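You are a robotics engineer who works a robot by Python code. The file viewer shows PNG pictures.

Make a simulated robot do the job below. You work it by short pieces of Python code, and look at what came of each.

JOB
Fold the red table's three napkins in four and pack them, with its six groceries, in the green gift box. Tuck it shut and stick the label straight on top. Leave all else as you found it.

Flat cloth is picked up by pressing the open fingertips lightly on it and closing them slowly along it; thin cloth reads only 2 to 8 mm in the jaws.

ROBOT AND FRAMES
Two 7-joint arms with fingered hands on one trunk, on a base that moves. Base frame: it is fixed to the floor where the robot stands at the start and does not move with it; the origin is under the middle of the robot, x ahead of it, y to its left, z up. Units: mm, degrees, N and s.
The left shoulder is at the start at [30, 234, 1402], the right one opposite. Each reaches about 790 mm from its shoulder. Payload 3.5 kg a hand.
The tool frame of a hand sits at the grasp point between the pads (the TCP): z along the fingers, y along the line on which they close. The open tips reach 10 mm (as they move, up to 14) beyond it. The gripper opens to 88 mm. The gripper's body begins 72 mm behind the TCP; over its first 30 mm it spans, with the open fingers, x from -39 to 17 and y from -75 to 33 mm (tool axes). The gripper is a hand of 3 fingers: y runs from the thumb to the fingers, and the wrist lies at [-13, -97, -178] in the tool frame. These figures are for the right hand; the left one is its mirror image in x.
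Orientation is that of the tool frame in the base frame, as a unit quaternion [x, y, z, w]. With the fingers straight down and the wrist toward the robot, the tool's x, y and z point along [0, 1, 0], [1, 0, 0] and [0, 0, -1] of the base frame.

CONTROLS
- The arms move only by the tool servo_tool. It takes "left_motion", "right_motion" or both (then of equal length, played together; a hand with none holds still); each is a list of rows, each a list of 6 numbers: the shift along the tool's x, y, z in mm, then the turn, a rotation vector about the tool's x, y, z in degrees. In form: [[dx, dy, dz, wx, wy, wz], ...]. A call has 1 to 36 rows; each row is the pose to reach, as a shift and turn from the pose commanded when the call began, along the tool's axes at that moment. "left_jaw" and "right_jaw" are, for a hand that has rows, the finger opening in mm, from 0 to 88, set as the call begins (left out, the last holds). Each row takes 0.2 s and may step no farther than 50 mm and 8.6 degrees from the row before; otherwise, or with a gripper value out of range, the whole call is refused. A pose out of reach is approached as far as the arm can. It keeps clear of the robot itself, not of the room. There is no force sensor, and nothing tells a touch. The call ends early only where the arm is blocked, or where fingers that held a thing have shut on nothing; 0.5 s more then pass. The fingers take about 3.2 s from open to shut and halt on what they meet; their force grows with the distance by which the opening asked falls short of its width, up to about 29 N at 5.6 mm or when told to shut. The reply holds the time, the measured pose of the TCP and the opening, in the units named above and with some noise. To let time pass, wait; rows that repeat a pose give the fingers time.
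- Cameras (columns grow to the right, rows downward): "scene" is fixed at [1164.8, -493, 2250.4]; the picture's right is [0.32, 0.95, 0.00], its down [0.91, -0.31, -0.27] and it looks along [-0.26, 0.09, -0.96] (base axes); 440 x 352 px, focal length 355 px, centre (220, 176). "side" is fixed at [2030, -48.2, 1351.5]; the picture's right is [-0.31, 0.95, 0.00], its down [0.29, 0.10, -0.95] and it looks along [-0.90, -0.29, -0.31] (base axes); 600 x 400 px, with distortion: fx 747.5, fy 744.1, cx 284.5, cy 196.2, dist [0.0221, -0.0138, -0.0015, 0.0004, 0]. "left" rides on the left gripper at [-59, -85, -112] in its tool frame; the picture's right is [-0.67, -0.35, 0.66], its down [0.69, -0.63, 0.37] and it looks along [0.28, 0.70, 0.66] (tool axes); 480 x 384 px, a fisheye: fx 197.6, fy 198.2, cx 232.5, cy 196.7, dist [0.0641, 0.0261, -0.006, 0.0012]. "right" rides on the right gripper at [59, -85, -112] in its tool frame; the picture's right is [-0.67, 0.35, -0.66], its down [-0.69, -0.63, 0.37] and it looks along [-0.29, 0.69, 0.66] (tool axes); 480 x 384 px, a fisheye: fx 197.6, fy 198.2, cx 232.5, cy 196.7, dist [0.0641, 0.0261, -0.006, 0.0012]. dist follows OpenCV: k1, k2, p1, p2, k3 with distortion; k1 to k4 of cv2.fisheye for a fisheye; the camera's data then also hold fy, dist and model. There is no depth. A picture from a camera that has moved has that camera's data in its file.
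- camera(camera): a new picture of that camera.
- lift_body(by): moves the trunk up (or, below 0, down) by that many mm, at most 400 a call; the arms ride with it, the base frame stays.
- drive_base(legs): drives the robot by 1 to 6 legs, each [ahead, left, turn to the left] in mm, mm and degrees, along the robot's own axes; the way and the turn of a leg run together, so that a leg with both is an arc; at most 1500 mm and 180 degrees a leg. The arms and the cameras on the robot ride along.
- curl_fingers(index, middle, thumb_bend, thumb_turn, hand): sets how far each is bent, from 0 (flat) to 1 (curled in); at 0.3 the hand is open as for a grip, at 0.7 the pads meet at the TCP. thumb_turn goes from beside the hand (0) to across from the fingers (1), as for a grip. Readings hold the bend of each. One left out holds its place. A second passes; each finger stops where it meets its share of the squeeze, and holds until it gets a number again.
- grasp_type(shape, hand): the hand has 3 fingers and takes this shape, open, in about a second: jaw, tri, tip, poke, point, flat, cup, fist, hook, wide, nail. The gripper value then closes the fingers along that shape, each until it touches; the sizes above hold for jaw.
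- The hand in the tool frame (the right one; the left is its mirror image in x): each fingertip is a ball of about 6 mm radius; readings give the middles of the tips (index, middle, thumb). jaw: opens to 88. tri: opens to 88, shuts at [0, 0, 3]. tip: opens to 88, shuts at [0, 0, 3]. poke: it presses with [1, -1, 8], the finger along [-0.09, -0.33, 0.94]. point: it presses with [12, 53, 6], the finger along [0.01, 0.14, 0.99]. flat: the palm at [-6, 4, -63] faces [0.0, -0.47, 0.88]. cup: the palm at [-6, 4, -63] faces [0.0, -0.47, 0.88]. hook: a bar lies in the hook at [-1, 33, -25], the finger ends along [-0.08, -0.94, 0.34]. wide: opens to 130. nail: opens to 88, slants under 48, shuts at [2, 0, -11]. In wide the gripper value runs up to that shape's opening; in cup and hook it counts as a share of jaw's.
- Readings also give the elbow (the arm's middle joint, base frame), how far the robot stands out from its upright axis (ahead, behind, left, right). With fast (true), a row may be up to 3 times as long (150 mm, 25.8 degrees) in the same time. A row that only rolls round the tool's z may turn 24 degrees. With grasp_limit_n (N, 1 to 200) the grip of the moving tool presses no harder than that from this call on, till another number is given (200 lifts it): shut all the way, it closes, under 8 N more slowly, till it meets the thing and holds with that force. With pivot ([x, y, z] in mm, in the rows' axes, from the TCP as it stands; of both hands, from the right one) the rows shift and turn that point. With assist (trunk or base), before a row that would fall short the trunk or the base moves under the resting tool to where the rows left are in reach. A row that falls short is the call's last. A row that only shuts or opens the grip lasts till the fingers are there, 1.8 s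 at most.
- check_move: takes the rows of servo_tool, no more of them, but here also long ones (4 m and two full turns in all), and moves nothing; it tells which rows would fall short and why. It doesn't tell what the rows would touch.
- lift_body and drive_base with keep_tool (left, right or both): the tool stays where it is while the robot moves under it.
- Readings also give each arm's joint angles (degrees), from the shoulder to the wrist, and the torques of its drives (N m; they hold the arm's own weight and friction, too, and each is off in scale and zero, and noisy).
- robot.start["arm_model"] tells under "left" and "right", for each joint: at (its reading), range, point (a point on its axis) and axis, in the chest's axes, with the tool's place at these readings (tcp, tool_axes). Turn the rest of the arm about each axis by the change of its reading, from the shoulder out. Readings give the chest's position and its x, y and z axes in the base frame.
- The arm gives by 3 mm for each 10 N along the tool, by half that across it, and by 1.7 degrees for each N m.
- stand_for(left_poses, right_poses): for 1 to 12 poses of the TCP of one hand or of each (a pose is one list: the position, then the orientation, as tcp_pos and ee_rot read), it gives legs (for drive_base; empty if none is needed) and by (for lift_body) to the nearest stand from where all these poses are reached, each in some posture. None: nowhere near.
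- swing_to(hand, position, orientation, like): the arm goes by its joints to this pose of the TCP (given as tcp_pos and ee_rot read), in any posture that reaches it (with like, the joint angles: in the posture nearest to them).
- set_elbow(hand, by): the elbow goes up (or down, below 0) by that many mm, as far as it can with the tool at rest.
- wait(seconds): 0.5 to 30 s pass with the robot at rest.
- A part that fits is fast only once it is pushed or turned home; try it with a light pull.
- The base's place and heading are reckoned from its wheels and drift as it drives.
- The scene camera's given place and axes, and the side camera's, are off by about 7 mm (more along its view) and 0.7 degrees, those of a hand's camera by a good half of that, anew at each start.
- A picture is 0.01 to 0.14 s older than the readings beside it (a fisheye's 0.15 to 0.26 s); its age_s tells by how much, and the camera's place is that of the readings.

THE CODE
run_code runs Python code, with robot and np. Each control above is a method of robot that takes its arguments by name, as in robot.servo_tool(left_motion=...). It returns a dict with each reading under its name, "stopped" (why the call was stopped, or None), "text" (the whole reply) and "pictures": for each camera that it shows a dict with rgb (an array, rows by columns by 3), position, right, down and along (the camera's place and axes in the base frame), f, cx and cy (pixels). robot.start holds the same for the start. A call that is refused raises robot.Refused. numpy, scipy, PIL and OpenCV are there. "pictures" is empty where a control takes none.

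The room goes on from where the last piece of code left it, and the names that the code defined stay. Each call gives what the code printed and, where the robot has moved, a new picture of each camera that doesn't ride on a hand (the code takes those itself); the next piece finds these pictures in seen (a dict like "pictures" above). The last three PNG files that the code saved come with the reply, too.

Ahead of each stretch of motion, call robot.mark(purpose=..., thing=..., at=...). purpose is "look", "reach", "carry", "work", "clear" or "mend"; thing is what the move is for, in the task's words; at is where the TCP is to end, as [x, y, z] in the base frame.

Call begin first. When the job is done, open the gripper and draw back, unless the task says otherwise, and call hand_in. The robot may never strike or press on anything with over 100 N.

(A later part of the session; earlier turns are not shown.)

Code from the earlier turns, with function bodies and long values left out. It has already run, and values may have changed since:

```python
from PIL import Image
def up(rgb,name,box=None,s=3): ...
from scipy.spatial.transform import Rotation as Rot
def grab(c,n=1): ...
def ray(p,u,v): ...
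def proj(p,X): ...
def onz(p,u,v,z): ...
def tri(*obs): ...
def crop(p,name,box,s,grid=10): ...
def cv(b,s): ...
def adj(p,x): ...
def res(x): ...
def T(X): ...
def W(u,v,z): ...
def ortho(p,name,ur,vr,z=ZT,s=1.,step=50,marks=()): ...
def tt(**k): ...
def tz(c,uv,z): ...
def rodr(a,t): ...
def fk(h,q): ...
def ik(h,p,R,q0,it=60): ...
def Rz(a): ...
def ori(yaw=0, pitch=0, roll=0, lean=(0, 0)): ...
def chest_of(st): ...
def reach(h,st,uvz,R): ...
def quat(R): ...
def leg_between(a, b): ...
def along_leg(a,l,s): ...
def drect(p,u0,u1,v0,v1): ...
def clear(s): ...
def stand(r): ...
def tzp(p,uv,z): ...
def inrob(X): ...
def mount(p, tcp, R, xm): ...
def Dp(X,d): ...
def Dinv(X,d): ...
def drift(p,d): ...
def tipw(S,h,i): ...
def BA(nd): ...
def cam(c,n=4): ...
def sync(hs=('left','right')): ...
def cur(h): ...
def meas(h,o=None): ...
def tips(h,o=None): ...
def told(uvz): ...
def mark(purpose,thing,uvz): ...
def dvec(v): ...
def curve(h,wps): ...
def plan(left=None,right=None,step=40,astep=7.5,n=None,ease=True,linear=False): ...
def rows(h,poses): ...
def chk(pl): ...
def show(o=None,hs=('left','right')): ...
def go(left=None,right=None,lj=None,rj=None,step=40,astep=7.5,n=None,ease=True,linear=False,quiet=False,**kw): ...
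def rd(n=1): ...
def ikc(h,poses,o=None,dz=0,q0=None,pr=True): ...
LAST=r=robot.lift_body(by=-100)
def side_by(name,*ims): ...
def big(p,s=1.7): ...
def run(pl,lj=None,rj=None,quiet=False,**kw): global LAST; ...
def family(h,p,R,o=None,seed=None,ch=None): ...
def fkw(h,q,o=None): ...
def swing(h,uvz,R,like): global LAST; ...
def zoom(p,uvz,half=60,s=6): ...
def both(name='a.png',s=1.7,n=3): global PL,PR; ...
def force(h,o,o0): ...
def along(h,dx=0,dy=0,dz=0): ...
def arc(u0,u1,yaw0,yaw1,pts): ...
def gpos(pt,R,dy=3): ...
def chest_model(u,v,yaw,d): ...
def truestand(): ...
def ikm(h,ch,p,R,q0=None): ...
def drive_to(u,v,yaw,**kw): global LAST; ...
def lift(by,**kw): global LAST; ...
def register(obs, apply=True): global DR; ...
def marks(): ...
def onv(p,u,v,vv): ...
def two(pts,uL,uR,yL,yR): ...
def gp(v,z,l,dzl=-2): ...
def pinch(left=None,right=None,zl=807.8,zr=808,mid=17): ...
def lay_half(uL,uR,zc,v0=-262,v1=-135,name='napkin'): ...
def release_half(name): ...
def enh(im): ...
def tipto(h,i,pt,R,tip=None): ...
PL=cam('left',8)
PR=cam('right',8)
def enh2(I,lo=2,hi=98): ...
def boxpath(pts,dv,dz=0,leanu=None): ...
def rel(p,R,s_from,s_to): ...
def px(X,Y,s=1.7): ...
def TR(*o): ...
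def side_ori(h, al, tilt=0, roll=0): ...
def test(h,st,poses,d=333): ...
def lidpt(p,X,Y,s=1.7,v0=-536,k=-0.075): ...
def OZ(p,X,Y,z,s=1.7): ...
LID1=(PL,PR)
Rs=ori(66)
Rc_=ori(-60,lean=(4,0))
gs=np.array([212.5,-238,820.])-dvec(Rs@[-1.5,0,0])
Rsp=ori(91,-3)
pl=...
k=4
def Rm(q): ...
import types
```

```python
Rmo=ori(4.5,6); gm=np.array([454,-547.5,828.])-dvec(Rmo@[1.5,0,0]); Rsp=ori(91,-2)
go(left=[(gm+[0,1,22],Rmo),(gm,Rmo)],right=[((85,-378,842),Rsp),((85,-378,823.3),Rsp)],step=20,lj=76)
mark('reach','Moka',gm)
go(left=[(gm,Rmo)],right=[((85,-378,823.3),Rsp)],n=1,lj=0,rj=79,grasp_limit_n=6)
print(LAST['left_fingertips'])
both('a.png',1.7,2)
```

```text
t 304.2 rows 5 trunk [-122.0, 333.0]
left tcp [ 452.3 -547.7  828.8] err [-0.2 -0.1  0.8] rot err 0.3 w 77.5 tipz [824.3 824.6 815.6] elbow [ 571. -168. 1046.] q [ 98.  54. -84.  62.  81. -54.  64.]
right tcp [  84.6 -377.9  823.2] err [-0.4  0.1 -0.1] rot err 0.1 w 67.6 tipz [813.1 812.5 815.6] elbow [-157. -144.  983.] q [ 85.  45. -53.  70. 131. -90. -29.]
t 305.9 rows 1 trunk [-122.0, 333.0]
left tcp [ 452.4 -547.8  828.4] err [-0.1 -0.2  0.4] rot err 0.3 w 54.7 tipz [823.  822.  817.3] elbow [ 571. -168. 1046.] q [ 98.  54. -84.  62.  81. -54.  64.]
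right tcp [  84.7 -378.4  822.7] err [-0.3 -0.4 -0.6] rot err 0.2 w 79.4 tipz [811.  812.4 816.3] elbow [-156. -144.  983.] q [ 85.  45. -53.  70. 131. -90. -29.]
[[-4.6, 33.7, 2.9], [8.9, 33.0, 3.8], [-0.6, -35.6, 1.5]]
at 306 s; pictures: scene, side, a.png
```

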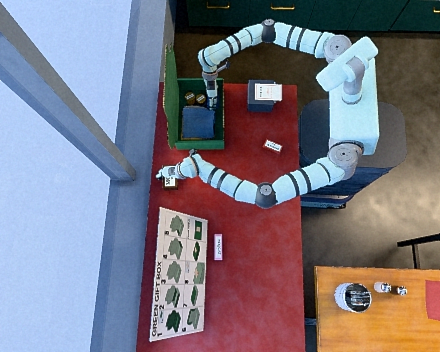

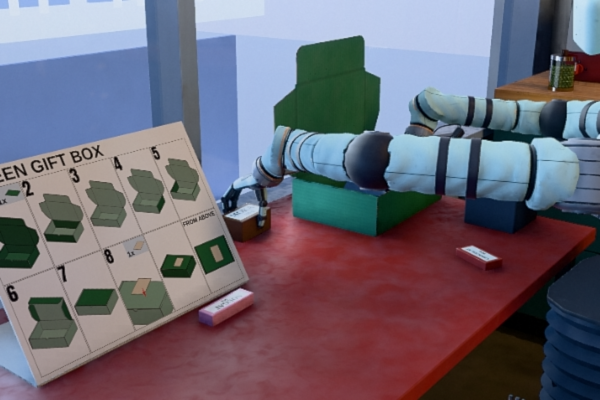

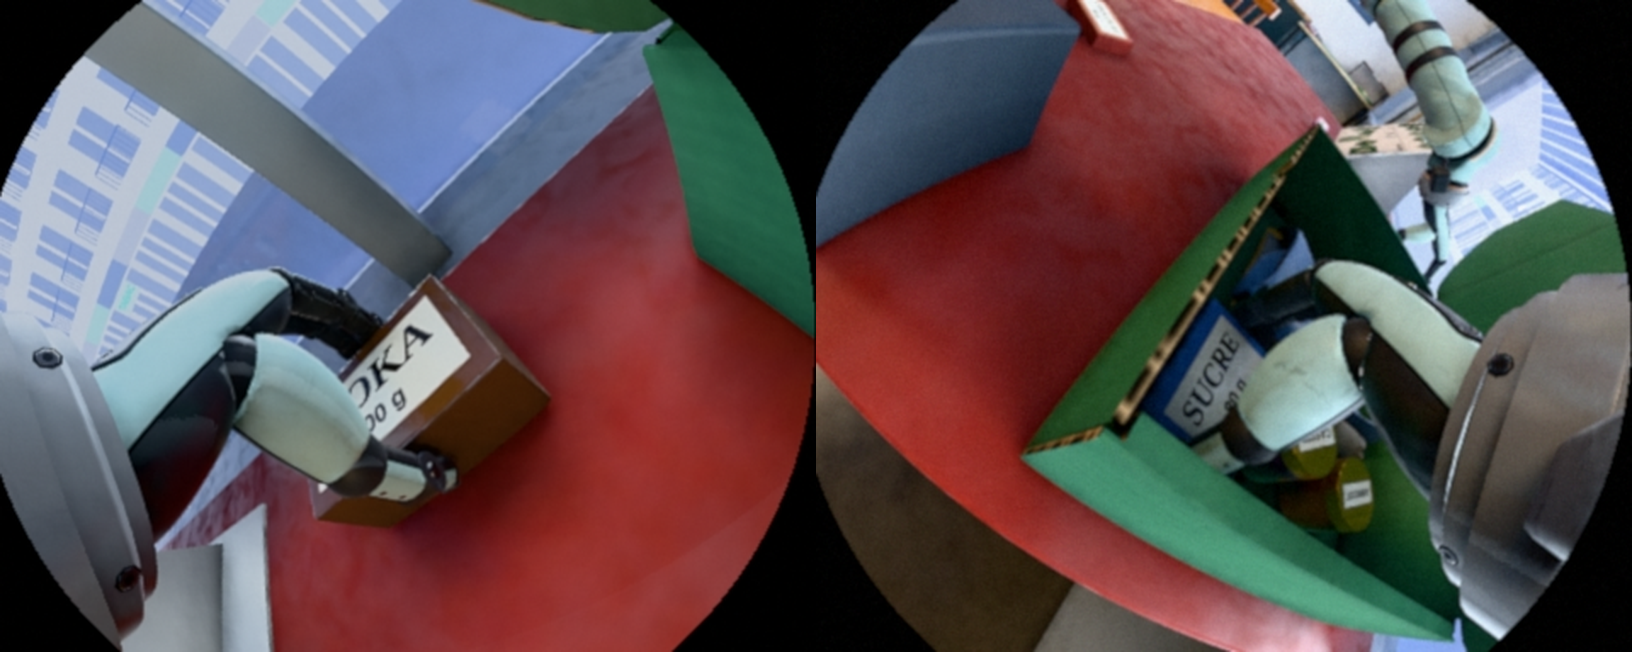

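```python
mark('carry','Moka',(220,-470,848))
Rch=ori(66.5); gc=np.array([297.7,-111.7,812.])-dvec(Rch@[-1.5,0,0]); Rmp=ori(1.5,6)
pl=plan(left=[(gm+[1,4,30],Rmo),((455,-520,895),Rmo),((440,-465,935),ori(3,6)),((330,-450,942),Rmp),((232,-465,925),Rmp),((220,-469,885),Rmp)],
        right=[((85,-378,870),Rsp),((95,-370,925),ori(88)),((150,-290,945),ori(80)),((240,-175,930),ori(70)),(gc+[-6,-6,75],Rch),(gc+[0,0,45],Rch)],step=38); chk(pl)
print(np.round([np.linalg.norm(a[0]-b[0]) for a,b in zip(pl['left'],pl['right'])]))
k=3
run({h:pl[h][:k] for h in pl},quiet=True)
run({h:pl[h][k:] for h in pl},rj=54)
both('a.png',1.7,3)
side_by('b.png',ortho(PL,None,(110,320),(-540,-330),z=825,s=3,step=20,marks=marks()),ortho(PR,None,(240,360),(-180,-50),z=817,s=4,step=20,marks=marks()))
```

```text
CHECK {'left': 15, 'right': 15} every row is in reach
left fingertips at the last pose, as now bent (base frame): [[497.0, -445.0, 886.0], [510.0, -449.0, 886.0], [524.0, -381.0, 880.0]]
right fingertips at the last pose, as now bent (base frame): [[748.0, -135.0, 852.0], [738.0, -145.0, 853.0], [678.0, -75.0, 854.0]]
[405. 404. 395. 381. 360. 340. 323. 304. 290. 288. 301. 329. 355. 366.
 368.]
t 311.1 rows 12 trunk [-122.0, 333.0]
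left tcp [ 219.7 -468.2  885.3] err [-0.3  0.8  0.3] rot err 0.3 w 54.3 tipz [879.4 880.  873.8] elbow [ 469. -191. 1094.] q [113.  38. -88.  76.  83. -78.  99.]
right tcp [ 297.6 -110.8  856. ] err [-0.7 -0.5 -1. ] rot err 0.2 w 54.3 tipz [846.5 846.5 847.4] elbow [ -66. -176. 1050.] q [104.  33. -76. 129.  81. -76.  79.]
at 311 s; pictures: scene, side, a.png, b.png
```

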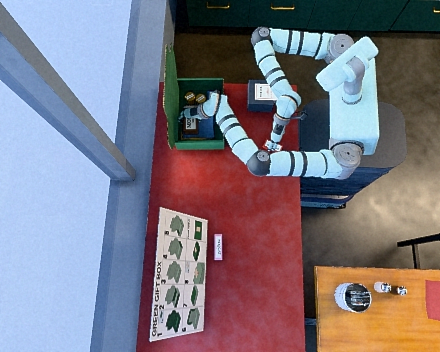

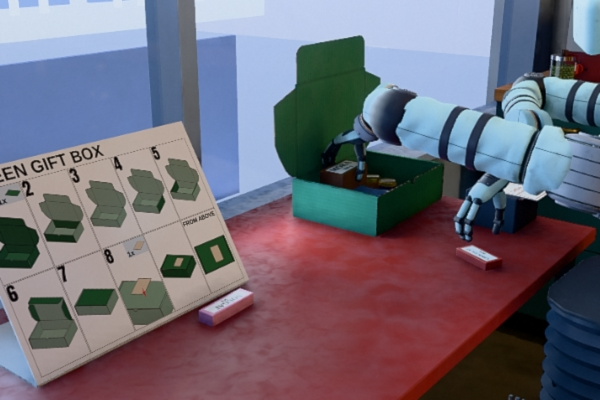

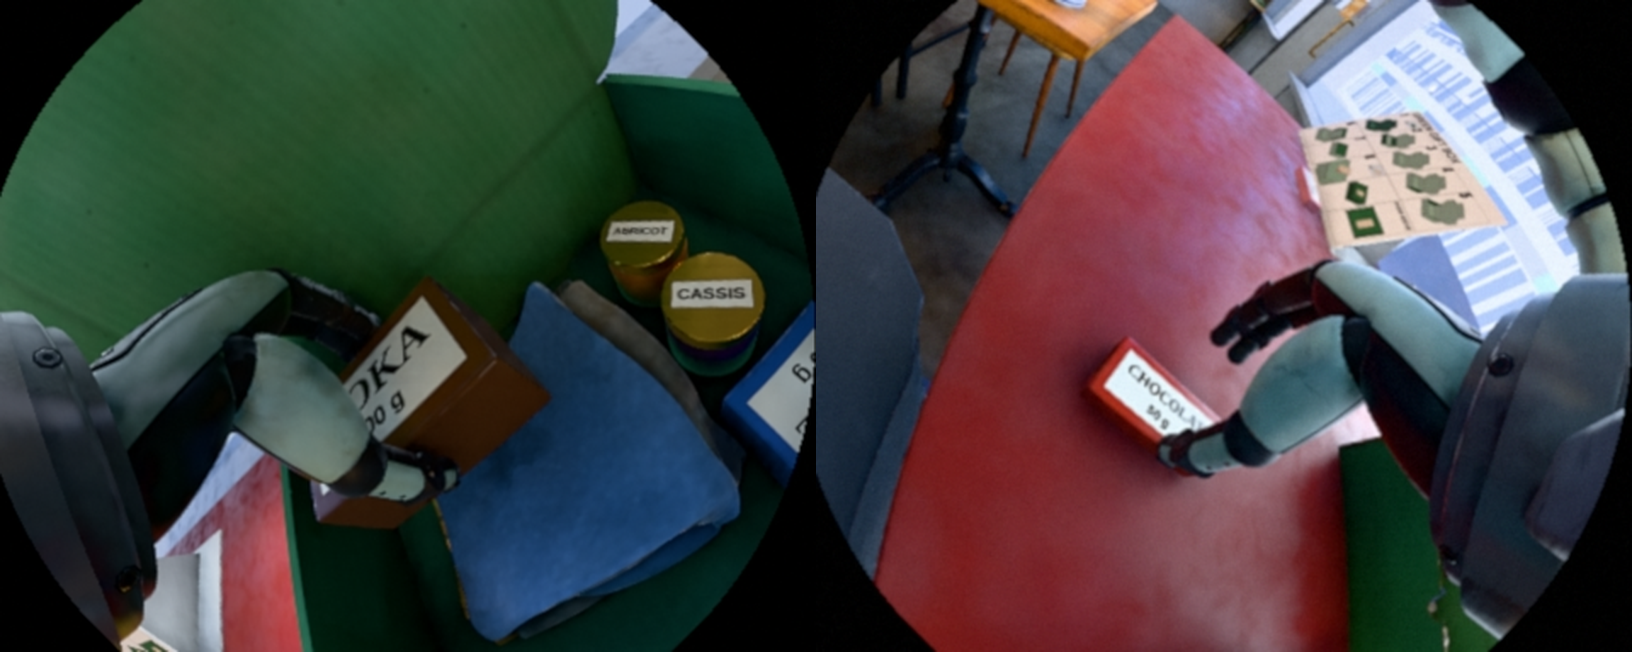

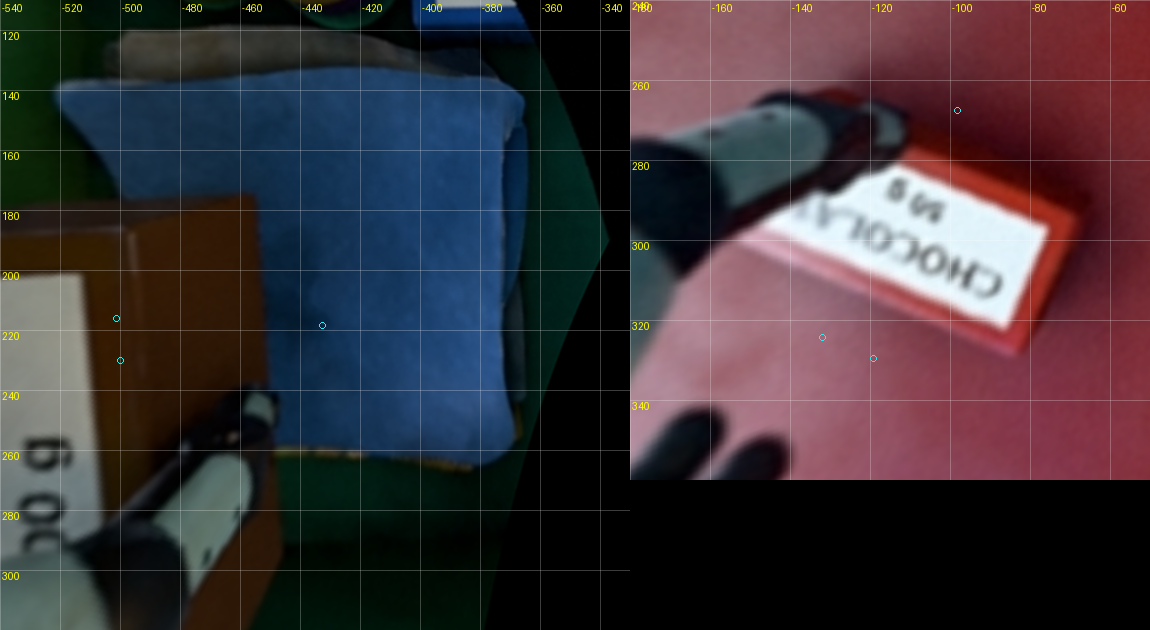

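```python
gc=np.array([296.7,-112,813.])-dvec(Rch@[-1.5,0,0]); pm=np.array([215,-470,844.])
go(left=[(pm+[1,0,16],Rmp),(pm,Rmp)],right=[(gc+[0,0,16],Rch),(gc,Rch)],step=17,rj=50)
mark('reach','chocolate',gc)
go(left=[(pm,Rmp)],right=[(gc,Rch)],n=1,lj=72,rj=0,grasp_limit_n=6)
print(LAST['right_fingertips'])
both('a.png',1.7,2)
```

```text
t 312.4 rows 4 trunk [-122.0, 333.0]
left tcp [ 214.7 -469.5  844.8] err [-0.3  0.5  0.8] rot err 0.2 w 54.3 tipz [838.8 839.5 832.9] elbow [ 462. -195. 1070.] q [109.  35. -89.  74.  78. -75. 100.]
right tcp [ 296.5 -110.8  812.3] err [-0.8 -0.2 -0.7] rot err 0.2 w 49.4 tipz [803.2 802.7 802.9] elbow [ -67. -175. 1013.] q [ 98.  31. -79. 128.  72. -76.  78.]
t 313.7 rows 1 trunk [-122.0, 333.0]
left tcp [ 214.6 -469.3  844.6] err [-0.4  0.7  0.6] rot err 0.3 w 71.1 tipz [840.6 839.5 831.6] elbow [ 462. -195. 1070.] q [109.  35. -89.  74.  78. -75. 100.]
right tcp [ 296.5 -111.   811.9] err [-0.8 -0.4 -1.1] rot err 0.2 w 35.0 tipz [803.4 802.4 803.1] elbow [ -67. -175. 1012.] q [ 98.  31. -79. 128.  72. -76.  78.]
[[4.9, 22.7, 2.5], [-8.6, 24.1, 3.6], [-0.4, -25.0, 2.8]]
at 314 s; pictures: scene, side, a.png
```

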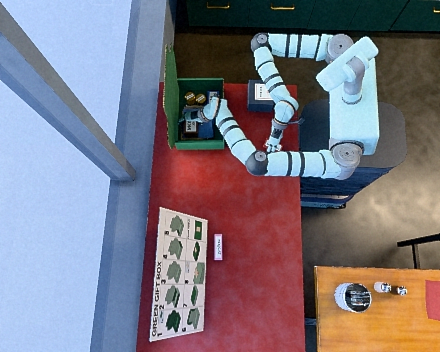

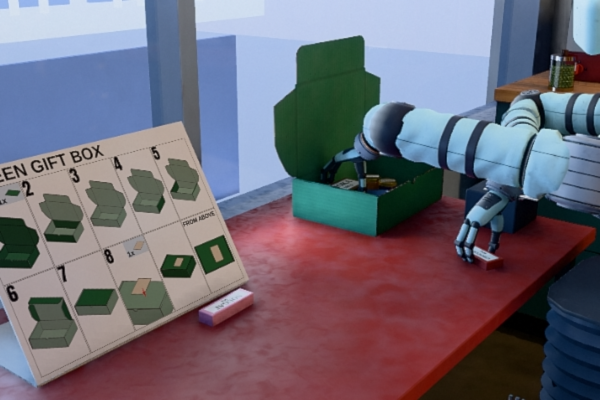

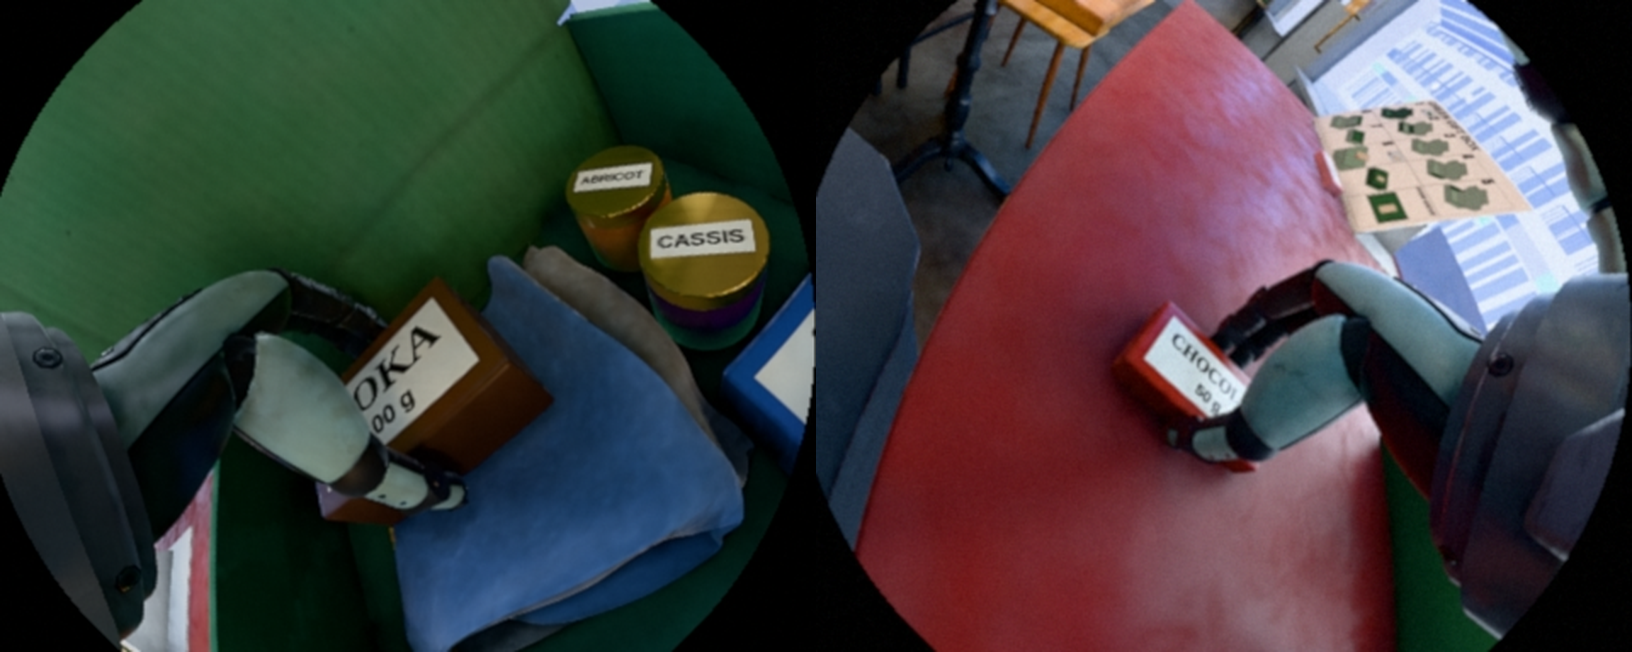

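```python
ja=OZ(PL,616,180,841); jc=OZ(PL,703,243,841); print(ja,jc)
mark('carry','chocolate',(89,-456,852))
Rn=ori(0,3); Rcp=ori(88); pc_=(ja+jc)/2
pl=plan(left=[(pm+[0,1,40],Rmp),((235,-455,935),ori(1,5)),((420,-385,945),ori(0,4)),((630,-330,925),Rn),((722,-331,885),Rn),((731,-333,866),Rn)],
        right=[(gc+[0,0,20],Rch),((280,-135,890),ori(68)),((200,-250,935),ori(75)),((115,-380,935),ori(84)),((pc_[0]+2,pc_[1]+6,905),Rcp),((pc_[0],pc_[1]+1,880),Rcp)],step=40); chk(pl)
print(np.round([np.linalg.norm(a[0]-b[0]) for a,b in zip(pl['left'],pl['right'])]))
k=3
run({h:pl[h][:k] for h in pl},quiet=True)
run({h:pl[h][k:] for h in pl},lj=48)
both('a.png',1.7,3)
side_by('b.png',ortho(PL,None,(660,810),(-390,-280),z=822,s=4,step=20,marks=marks()),ortho(PR,None,(10,170),(-540,-330),z=841,s=3.5,step=20,marks=marks()))
```

```text
[  84.5 -479.4  841. ] [  92.8 -431.3  841. ]
CHECK {'left': 18, 'right': 18} every row is in reach
left fingertips at the last pose, as now bent (base frame): [[1020.0, -504.0, 865.0], [1033.0, -511.0, 866.0], [1054.0, -428.0, 862.0]]
right fingertips at the last pose, as now bent (base frame): [[417.0, -360.0, 877.0], [413.0, -373.0, 876.0], [371.0, -346.0, 877.0]]
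[371. 365. 331. 297. 263. 239. 235. 251. 280. 320. 367. 418. 470. 521.
 575. 625. 648. 654.]
t 319.3 rows 15 trunk [-122.0, 333.0]
left tcp [ 730.4 -333.5  866.9] err [-0.6 -0.5  0.9] rot err 0.2 w 47.5 tipz [859.8 858.3 856.8] elbow [ 729.   55. 1119.] q [ 89. 110. -89.  93. 113. -38.  15.]
right tcp [  88.  -454.9  879.7] err [-0.6 -0.6 -0.3] rot err 0.0 w 35.0 tipz [871.2 870.8 871. ] elbow [ -59. -177. 1038.] q [ 101.   30.  -54.   28.  140. -102.  -40.]
at 319 s; pictures: scene, side, a.png, b.png
```

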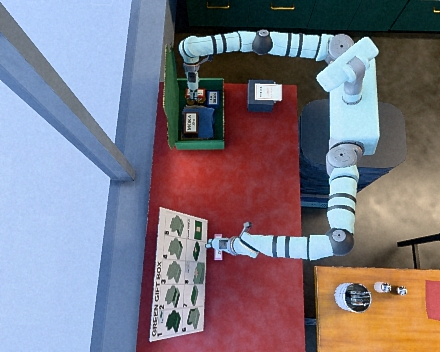

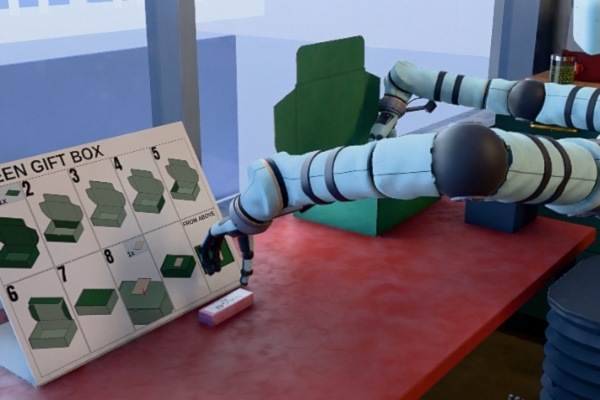

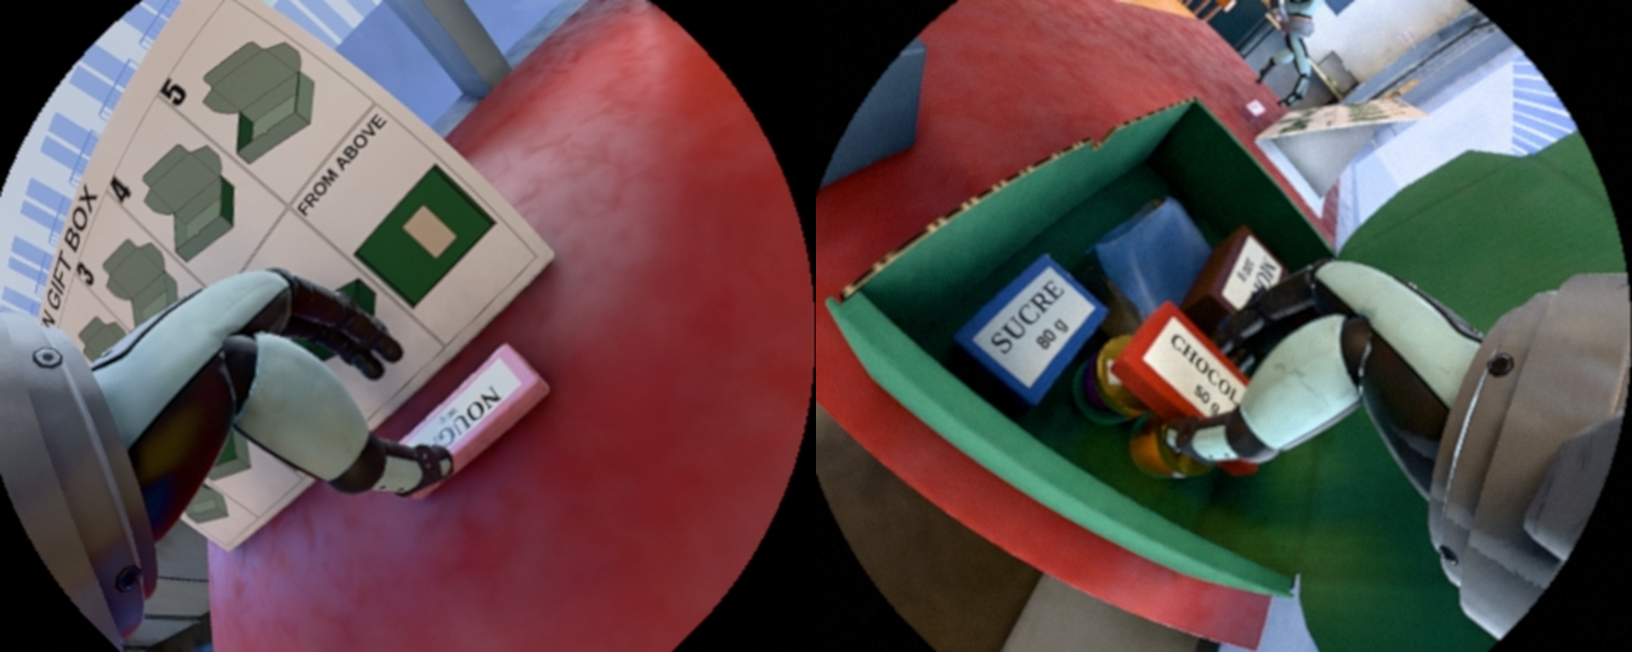

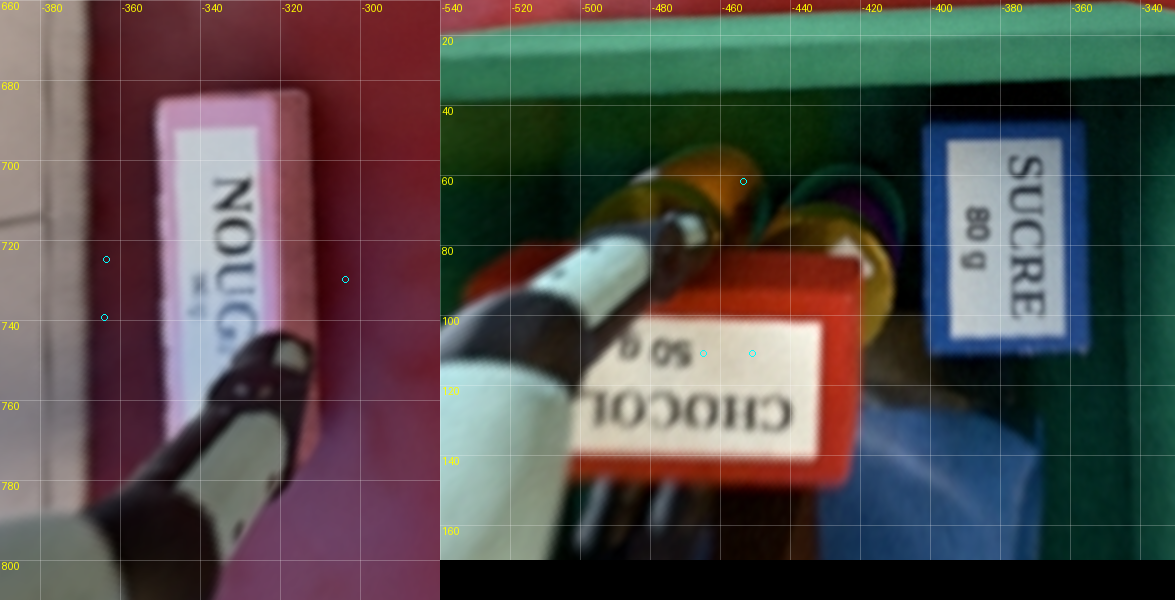

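```python
Rn=ori(1.5,1); gn=np.array([734,-335,815.])-dvec(Rn@[1.5,0,0]); pcp=np.array([pc_[0],pc_[1],851.6])
go(left=[(gn+[0,0,18],Rn),(gn,Rn)],right=[(pcp+[0,0,10],Rcp),(pcp,Rcp)],step=19,lj=45)
mark('reach','nougat',gn)
go(left=[(gn,Rn)],right=[(pcp,Rcp)],n=1,lj=0,rj=52,grasp_limit_n=6)
print(LAST['left_fingertips'])
both('a.png',1.7,2)
```

```text
t 320.6 rows 4 trunk [-122.0, 333.0]
left tcp [ 731.9 -335.   815.8] err [-0.6  0.   0.8] rot err 0.4 w 44.5 tipz [807.3 806.8 806.8] elbow [ 728.   34. 1106.] q [ 84. 105. -92.  91. 110. -32.  16.]
right tcp [  87.7 -455.   852.2] err [-0.9  0.3  0.6] rot err 0.1 w 35.3 tipz [843.7 843.3 843.5] elbow [ -58. -177. 1024.] q [  98.   29.  -54.   28.  138. -100.  -43.]
t 322.2 rows 1 trunk [-122.0, 332.0]
left tcp [ 731.8 -335.5  815.6] err [-0.7 -0.4  0.6] rot err 0.3 w 25.5 tipz [806.4 806.1 807.1] elbow [ 728.   35. 1106.] q [ 84. 105. -92.  91. 110. -32.  16.]
right tcp [  87.9 -455.5  851.4] err [-0.7 -0.1 -0.2] rot err 0.1 w 52.4 tipz [842.4 841.4 841.9] elbow [ -58. -177. 1023.] q [  98.   29.  -54.   28.  138. -100.  -43.]
[[-5.0, 17.1, 3.5], [9.3, 17.5, 3.8], [-0.1, -21.5, 2.1]]
at 322 s; pictures: scene, side, a.png
```

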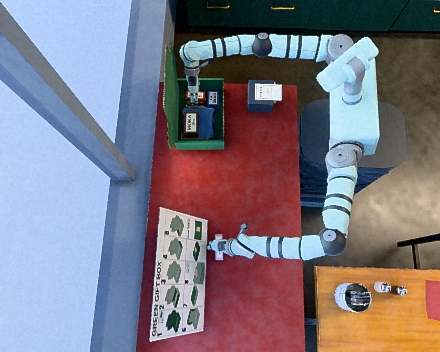

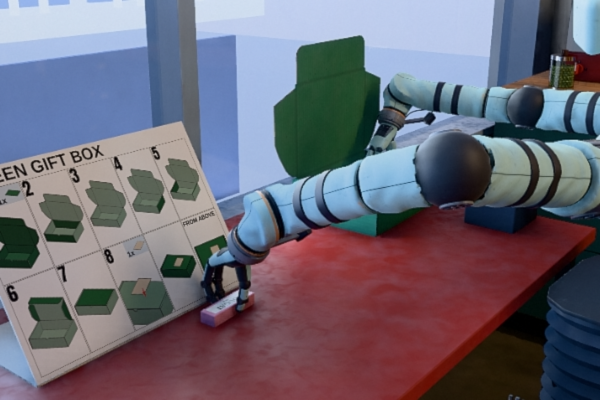

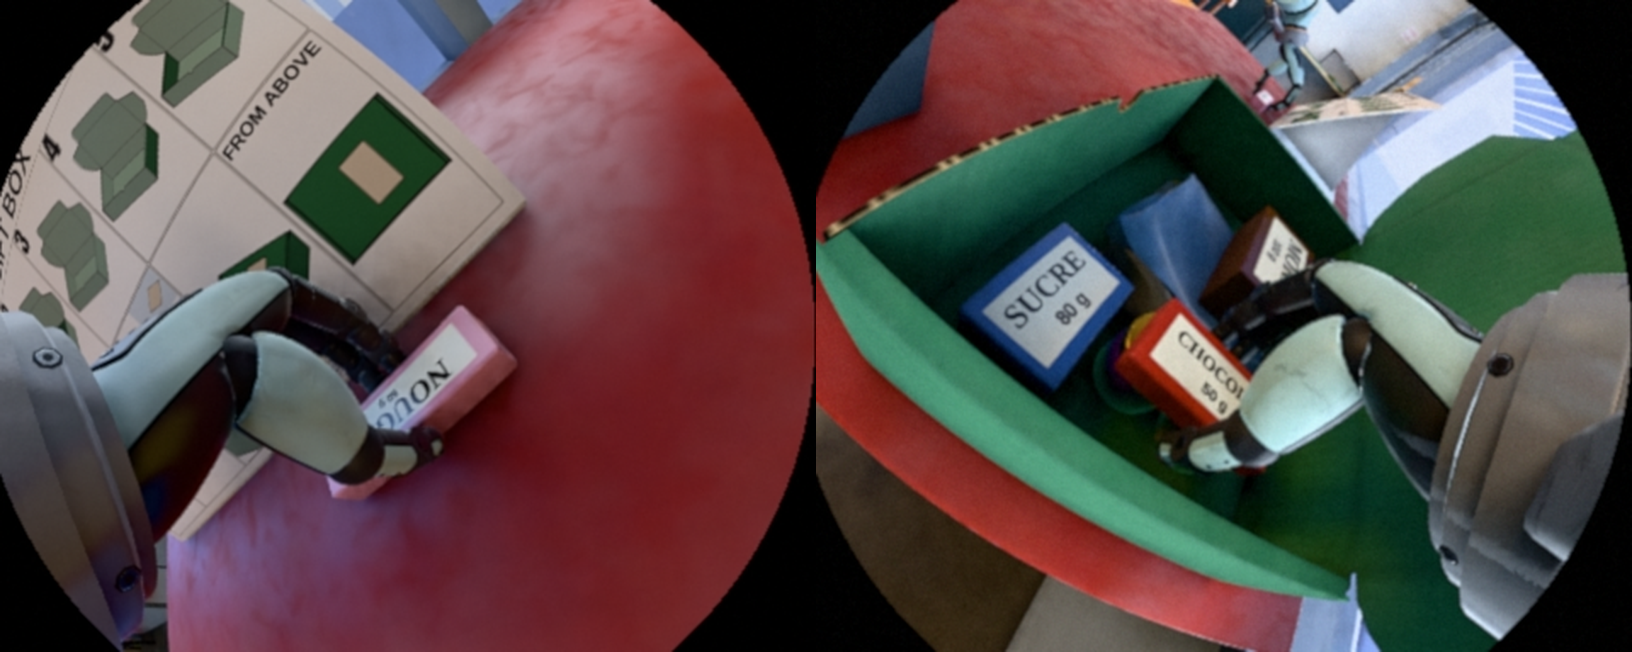

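```python
mark('carry','nougat',(218,-400,842))
Rnp=ori(1.5,5); Rsup=ori(0,50)
pl=plan(left=[(gn+[0,1,35],Rn),((690,-332,905),Rn),((500,-350,935),Rnp),((310,-385,938),Rnp),((228,-398,915),Rnp),((218,-400,872),Rnp)],
        right=[(pcp+[0,0,35],Rcp),((88,-448,925),ori(82)),((85,-440,965),ori(55,10)),((80,-450,1000),ori(22,32)),((75,-470,1020),ori(5,46)),((75,-480,1022),Rsup)],step=40); chk(pl)
print(np.round([np.linalg.norm(a[0]-b[0]) for a,b in zip(pl['left'],pl['right'])]))
k=3
run({h:pl[h][:k] for h in pl},quiet=True)
run({h:pl[h][k:] for h in pl},rj=10)
both('a.png',1.7,3)
```

```text
CHECK {'left': 18, 'right': 18} every row is in reach
left fingertips at the last pose, as now bent (base frame): [[525.0, -364.0, 871.0], [539.0, -369.0, 870.0], [542.0, -330.0, 869.0]]
right fingertips at the last pose, as now bent (base frame): [[370.0, -397.0, 1043.0], [356.0, -392.0, 1043.0], [379.0, -357.0, 994.0]]
[656. 646. 615. 583. 544. 502. 461. 422. 385. 349. 314. 281. 251. 225.
 206. 199. 210. 222.]
t 328.0 rows 15 trunk [-122.0, 332.0]
left tcp [ 217.8 -399.9  872.7] err [-0.2  0.1  0.7] rot err 0.3 w 25.5 tipz [864.7 864.6 862.9] elbow [ 497. -188. 1086.] q [109.  42. -84.  94.  82. -90. 114.]
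right tcp [  74.9 -480.6 1021.6] err [-0.1 -0.6 -0.4] rot err 0.2 w 8.4 tipz [1022.1 1022.2 1004.7] elbow [-179. -135. 1000.] q [ 86.  51. -52. 103.  26. -79.  96.]
at 328 s; pictures: scene, side, a.png
```

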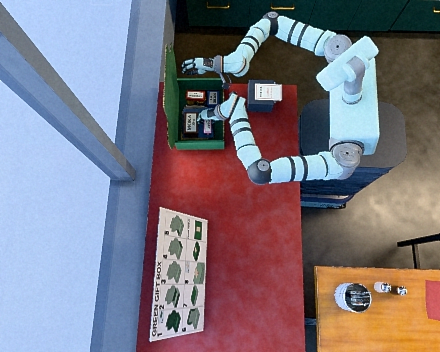

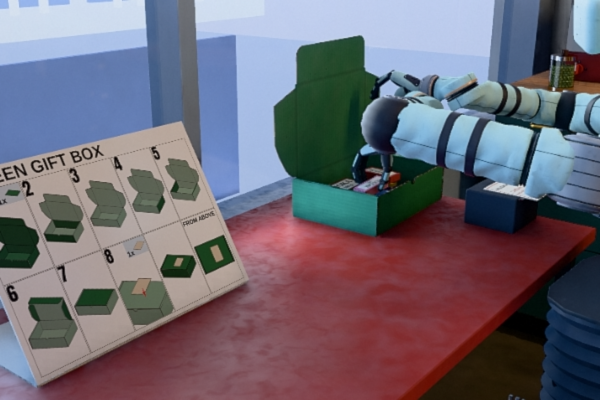

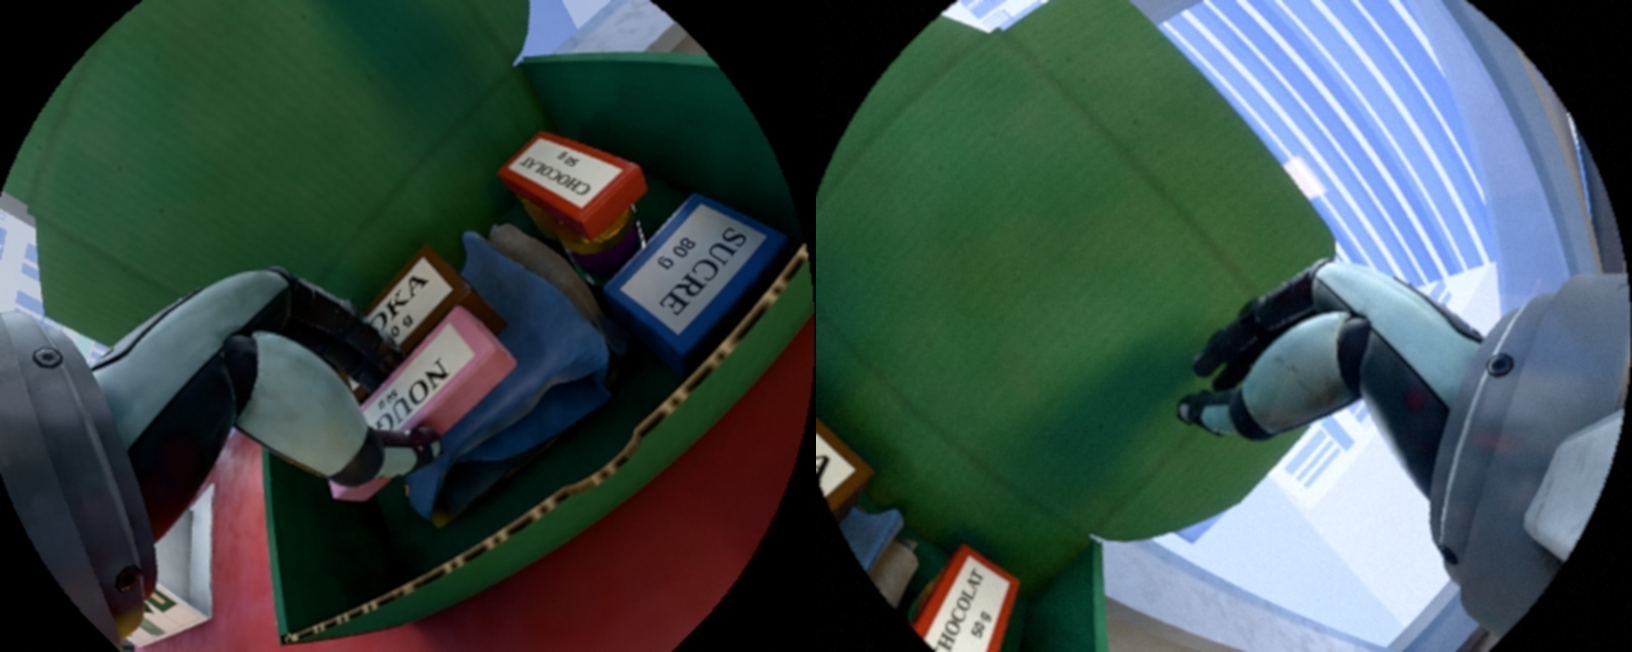

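```python
LID2=(PL,PR)
print(TR((PL,27,205,1.7),(PR,1000-816,30,1.7)),TR((PL,518,62,1.7),(PR,1098-816,540,1.7)),TR((PL,48,320,1.7),(PR,945-816,14,1.7)))
pn_=np.array([219,-402,836.])
go(left=[(pn_+[0,1,14],Rnp),(pn_,Rnp)],step=15)
mark('clear','nougat',(300,-400,960))
go(left=[(pn_,Rnp)],n=1,lj=42)
both('a.png',1.7,2)
```

```text
(array([ 298.8, -521. , 1079.7]), [0.2, 0.2]) (array([  25.5, -546.5,  881.4]), [0.3, 0.3]) (array([ 603.5, -747.4, 1116.6]), [10.2, 10.2])
t 329.3 rows 4 trunk [-122.0, 332.0]
left tcp [ 219.6 -401.5  836.7] err [0.6 0.5 0.7] rot err 0.3 w 25.5 tipz [828.7 828.6 826.9] elbow [ 496. -191. 1064.] q [106.  41. -85.  94.  77. -87. 114.]
t 330.3 rows 1 trunk [-122.0, 332.0]
left tcp [ 219.7 -401.9  836.6] err [0.7 0.1 0.6] rot err 0.3 w 42.6 tipz [829.5 830.2 825.7] elbow [ 496. -191. 1064.] q [106.  41. -85.  93.  77. -87. 114.]
at 330 s; pictures: scene, side, a.png
```

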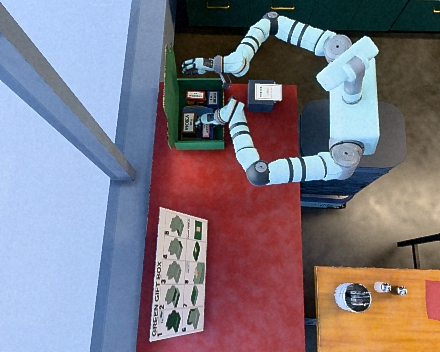

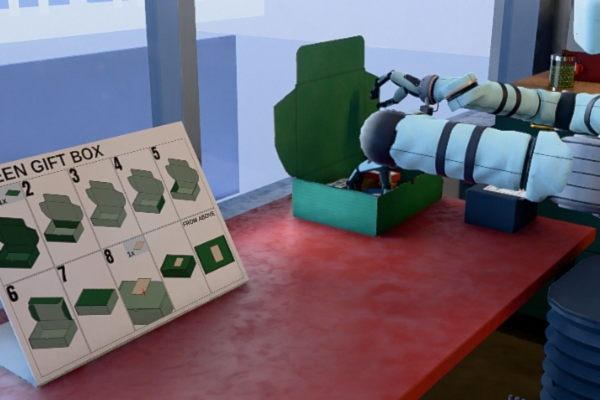

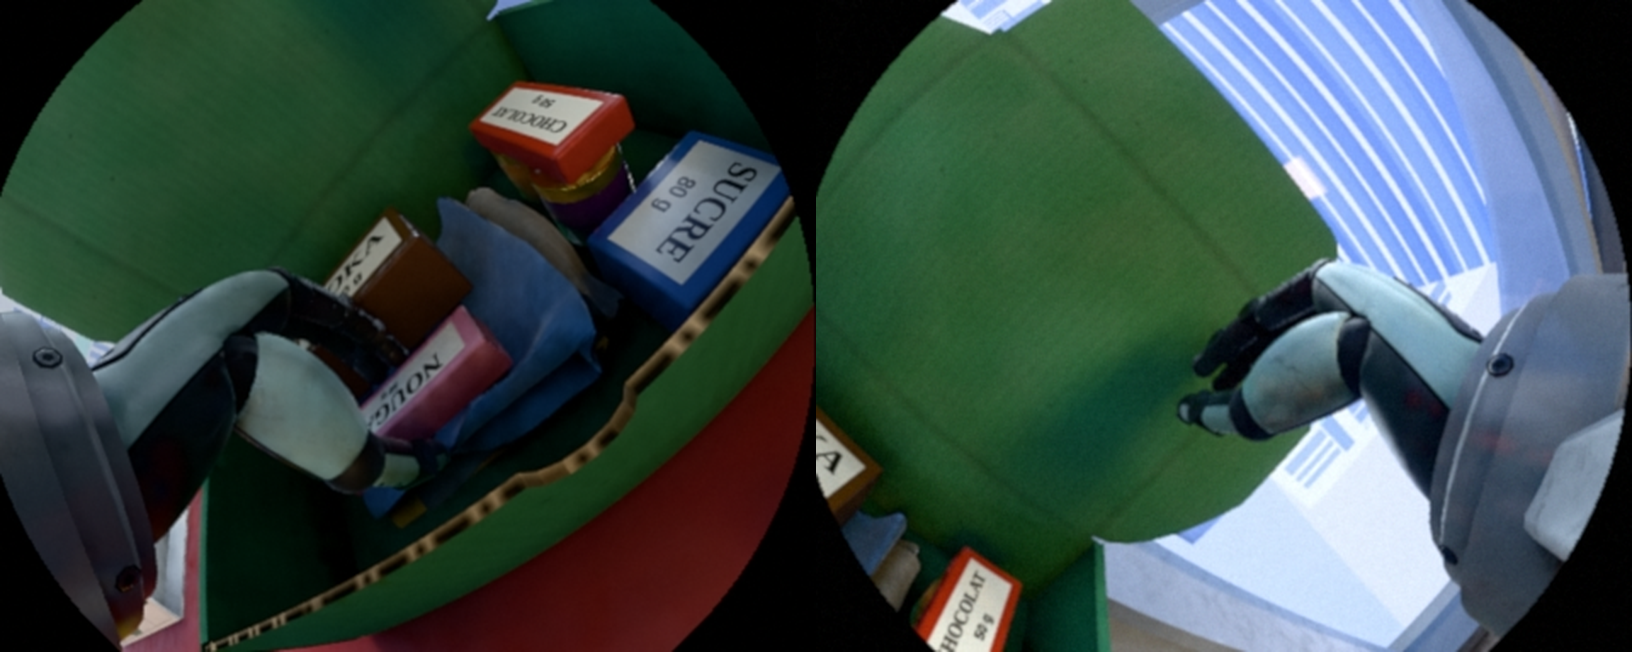

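```python
mark('reach','left wing of the gift box lid',(375,-505,1005))
RW0=side_ori('left',18,30)
pl=plan(left=[(pn_+[0,1,40],Rnp),((245,-405,935),ori(0,5,-5)),((340,-430,985),side_ori('left',8,62)),((405,-475,1008),side_ori('left',15,40)),((412,-500,1008),RW0)],
        right=[((75,-484,1022),Rsup),((75,-490,1022),Rsup),((75,-500,1022),Rsup),((75,-510,1022),Rsup),((75,-514,1022),Rsup)],step=36); chk(pl)
a=ikc('left',pl['left'])
print(np.round(dvec(RW0[:,2]),2),np.round(dvec(RW0[:,1]),2),np.round(dvec(ori(0,5,-5)[:,2]),2))
```

```text
CHECK {'left': 12, 'right': 12} every row is in reach
left fingertips at the last pose, as now bent (base frame): [[675.0, -538.0, 1011.0], [682.0, -541.0, 999.0], [681.0, -484.0, 1008.0]]
right fingertips at the last pose, as now bent (base frame): [[362.0, -417.0, 1028.0], [349.0, -413.0, 1028.0], [363.0, -401.0, 1011.0]]
left maxerr [0. 0. 0. 0. 0. 0. 0. 0. 0. 0. 0. 0.] q [ 87.  74. -58.  85.  98. -34.  83.] elbow [ 665. -104. 1055.]
[-0.82 -0.27 -0.5 ] [ 0.31 -0.95  0.  ] [-0.09 -0.09 -0.99]
at 330 s; pictures: scene, side
```

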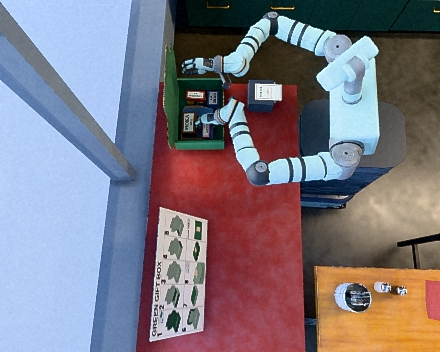

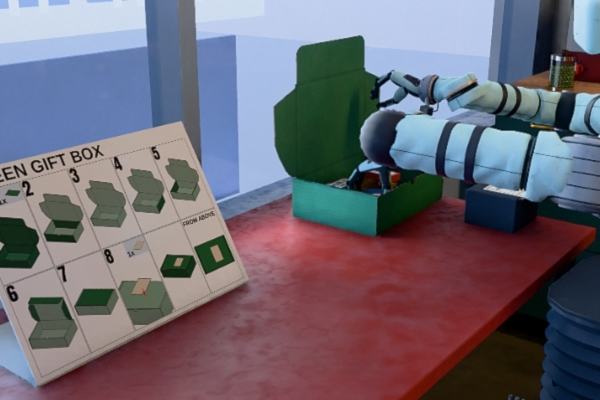

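```python
run(pl,lj=46)
both('a.png',1.7,4)
LID3=(PL,PR)
print(tips('left'),tips('right'))
```

```text
t 333.8 rows 12 trunk [-122.0, 332.0]
left tcp [ 414.3 -500.3 1008.4] err [ 2.3 -0.3  0.4] rot err 0.3 w 46.0 tipz [1005.5  991.9 1001.4] elbow [ 664.  -98. 1061.] q [ 88.  76. -60.  85.  99. -34.  83.]
right tcp [  74.5 -514.  1022. ] err [-0.5 -0.   0. ] rot err 0.2 w 8.4 tipz [1022.4 1022.6 1005.1] elbow [-166. -144. 1007.] q [ 89.  49. -54.  94.  24. -72.  94.]
[[ 418.46500906 -529.31101571 1011.4844586 ]
 [ 425.42715919 -526.15008933  997.85995825]
 [ 403.4133981  -472.77672489 1007.42700015]] [[  79.5734467  -523.44738702 1028.4478382 ]
 [  66.47417044 -523.81449092 1028.56698627]
 [  74.02669728 -508.60862894 1011.14972185]]
at 334 s; pictures: scene, side, a.png
```

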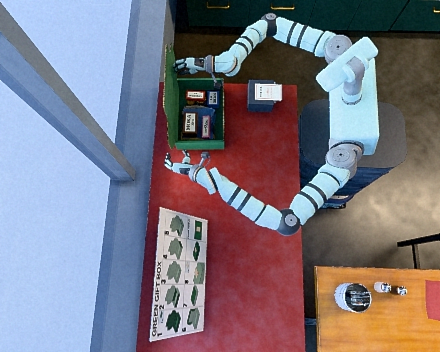

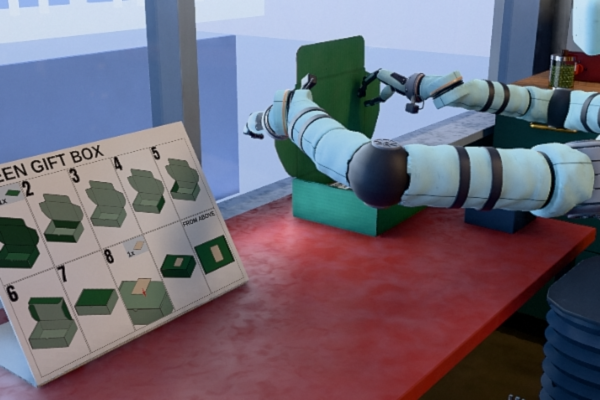

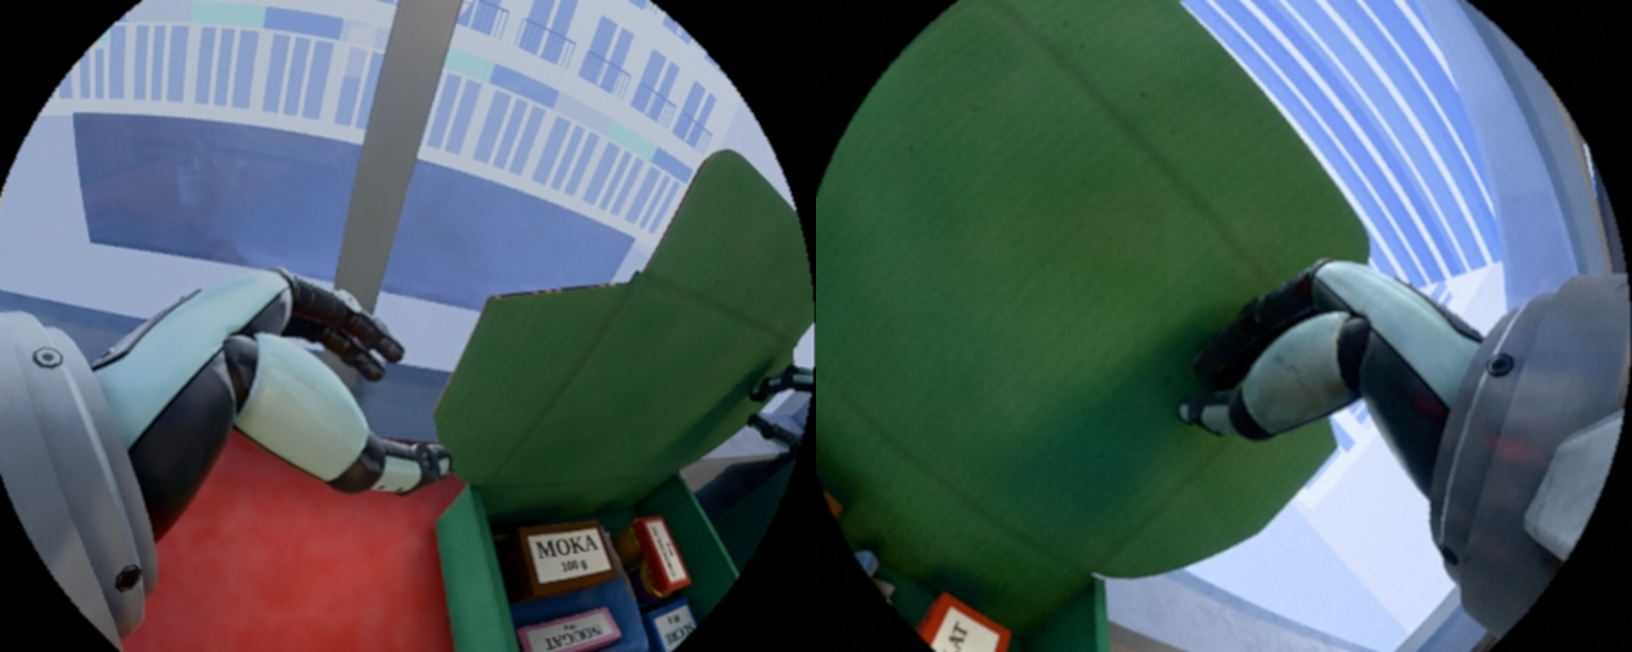

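```python
A1,A2,A3=LID1[0],LID2[0],LID3[0]; B1_,B2_,B3_=LID1[1],LID2[1],LID3[1]
print('wing top outer',TR((A1,158,232,1.7),(A3,487,297,1.7)),TR((A2,48,320,1.7),(A3,487,297,1.7)))
print('crease top',TR((A1,172,138,1.7),(A3,628,283,1.7)),TR((A2,36,217,1.7),(A3,628,283,1.7)))
print('lid corner',TR((A2,27,205,1.7),(A3,636,272,1.7)),TR((B2_,1000-816,30,1.7),(A3,636,272,1.7)))
print('wing low outer',TR((A1,235,272,1.7),(A3,434,413,1.7)))
print('hinge L',TR((A1,352,258,1.7),(A3,470,484,1.7)))
print('hinge R',TR((B3_,1095-816,577,1.7),(A3,680,472,1.7)),TR((B3_,1095-816,577,1.7),(A2,520,64,1.7)),TR((B3_,1095-816,577,1.7),(B2_,1093-816,537,1.7)))
print('R wing low outer',TR((B3_,1259-816,534,1.7),(B2_,1240-816,503,1.7)))
side_by('b.png',Image.fromarray(A3['rgb']).crop((230,60,480,384)).resize((875,1134),Image.LANCZOS),Image.fromarray(B3_['rgb']).crop((100,100,350,384)).resize((875,994),Image.LANCZOS))
```

```text
wing top outer (array([ 383.1, -528.4, 1051.1]), [0.8, 0.8]) (array([ 385. , -527.7, 1049. ]), [2.2, 2.2])
crease top (array([ 313.7, -527.2, 1078.6]), [0.8, 0.8]) (array([ 310.3, -531.2, 1076.7]), [0.2, 0.2])
lid corner (array([ 307. , -532.6, 1084.5]), [1.2, 1.2]) (array([ 308.5, -532. , 1083.2]), [0.4, 0.4])
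wing low outer (array([ 387.9, -512.9,  987.7]), [2.3, 2.3])
hinge L (array([ 315.8, -530.4,  883.3]), [3.6, 3.6])
hinge R (array([  32.2, -532.5,  890.3]), [0.7, 0.7]) (array([  26.2, -543.4,  880.5]), [0.7, 0.7]) (array([  45.7, -512. ,  905.7]), [1.3, 1.3])
R wing low outer (array([ -15.8, -518.2,  978.7]), [0.2, 0.2])
at 334 s; pictures: b.png
```

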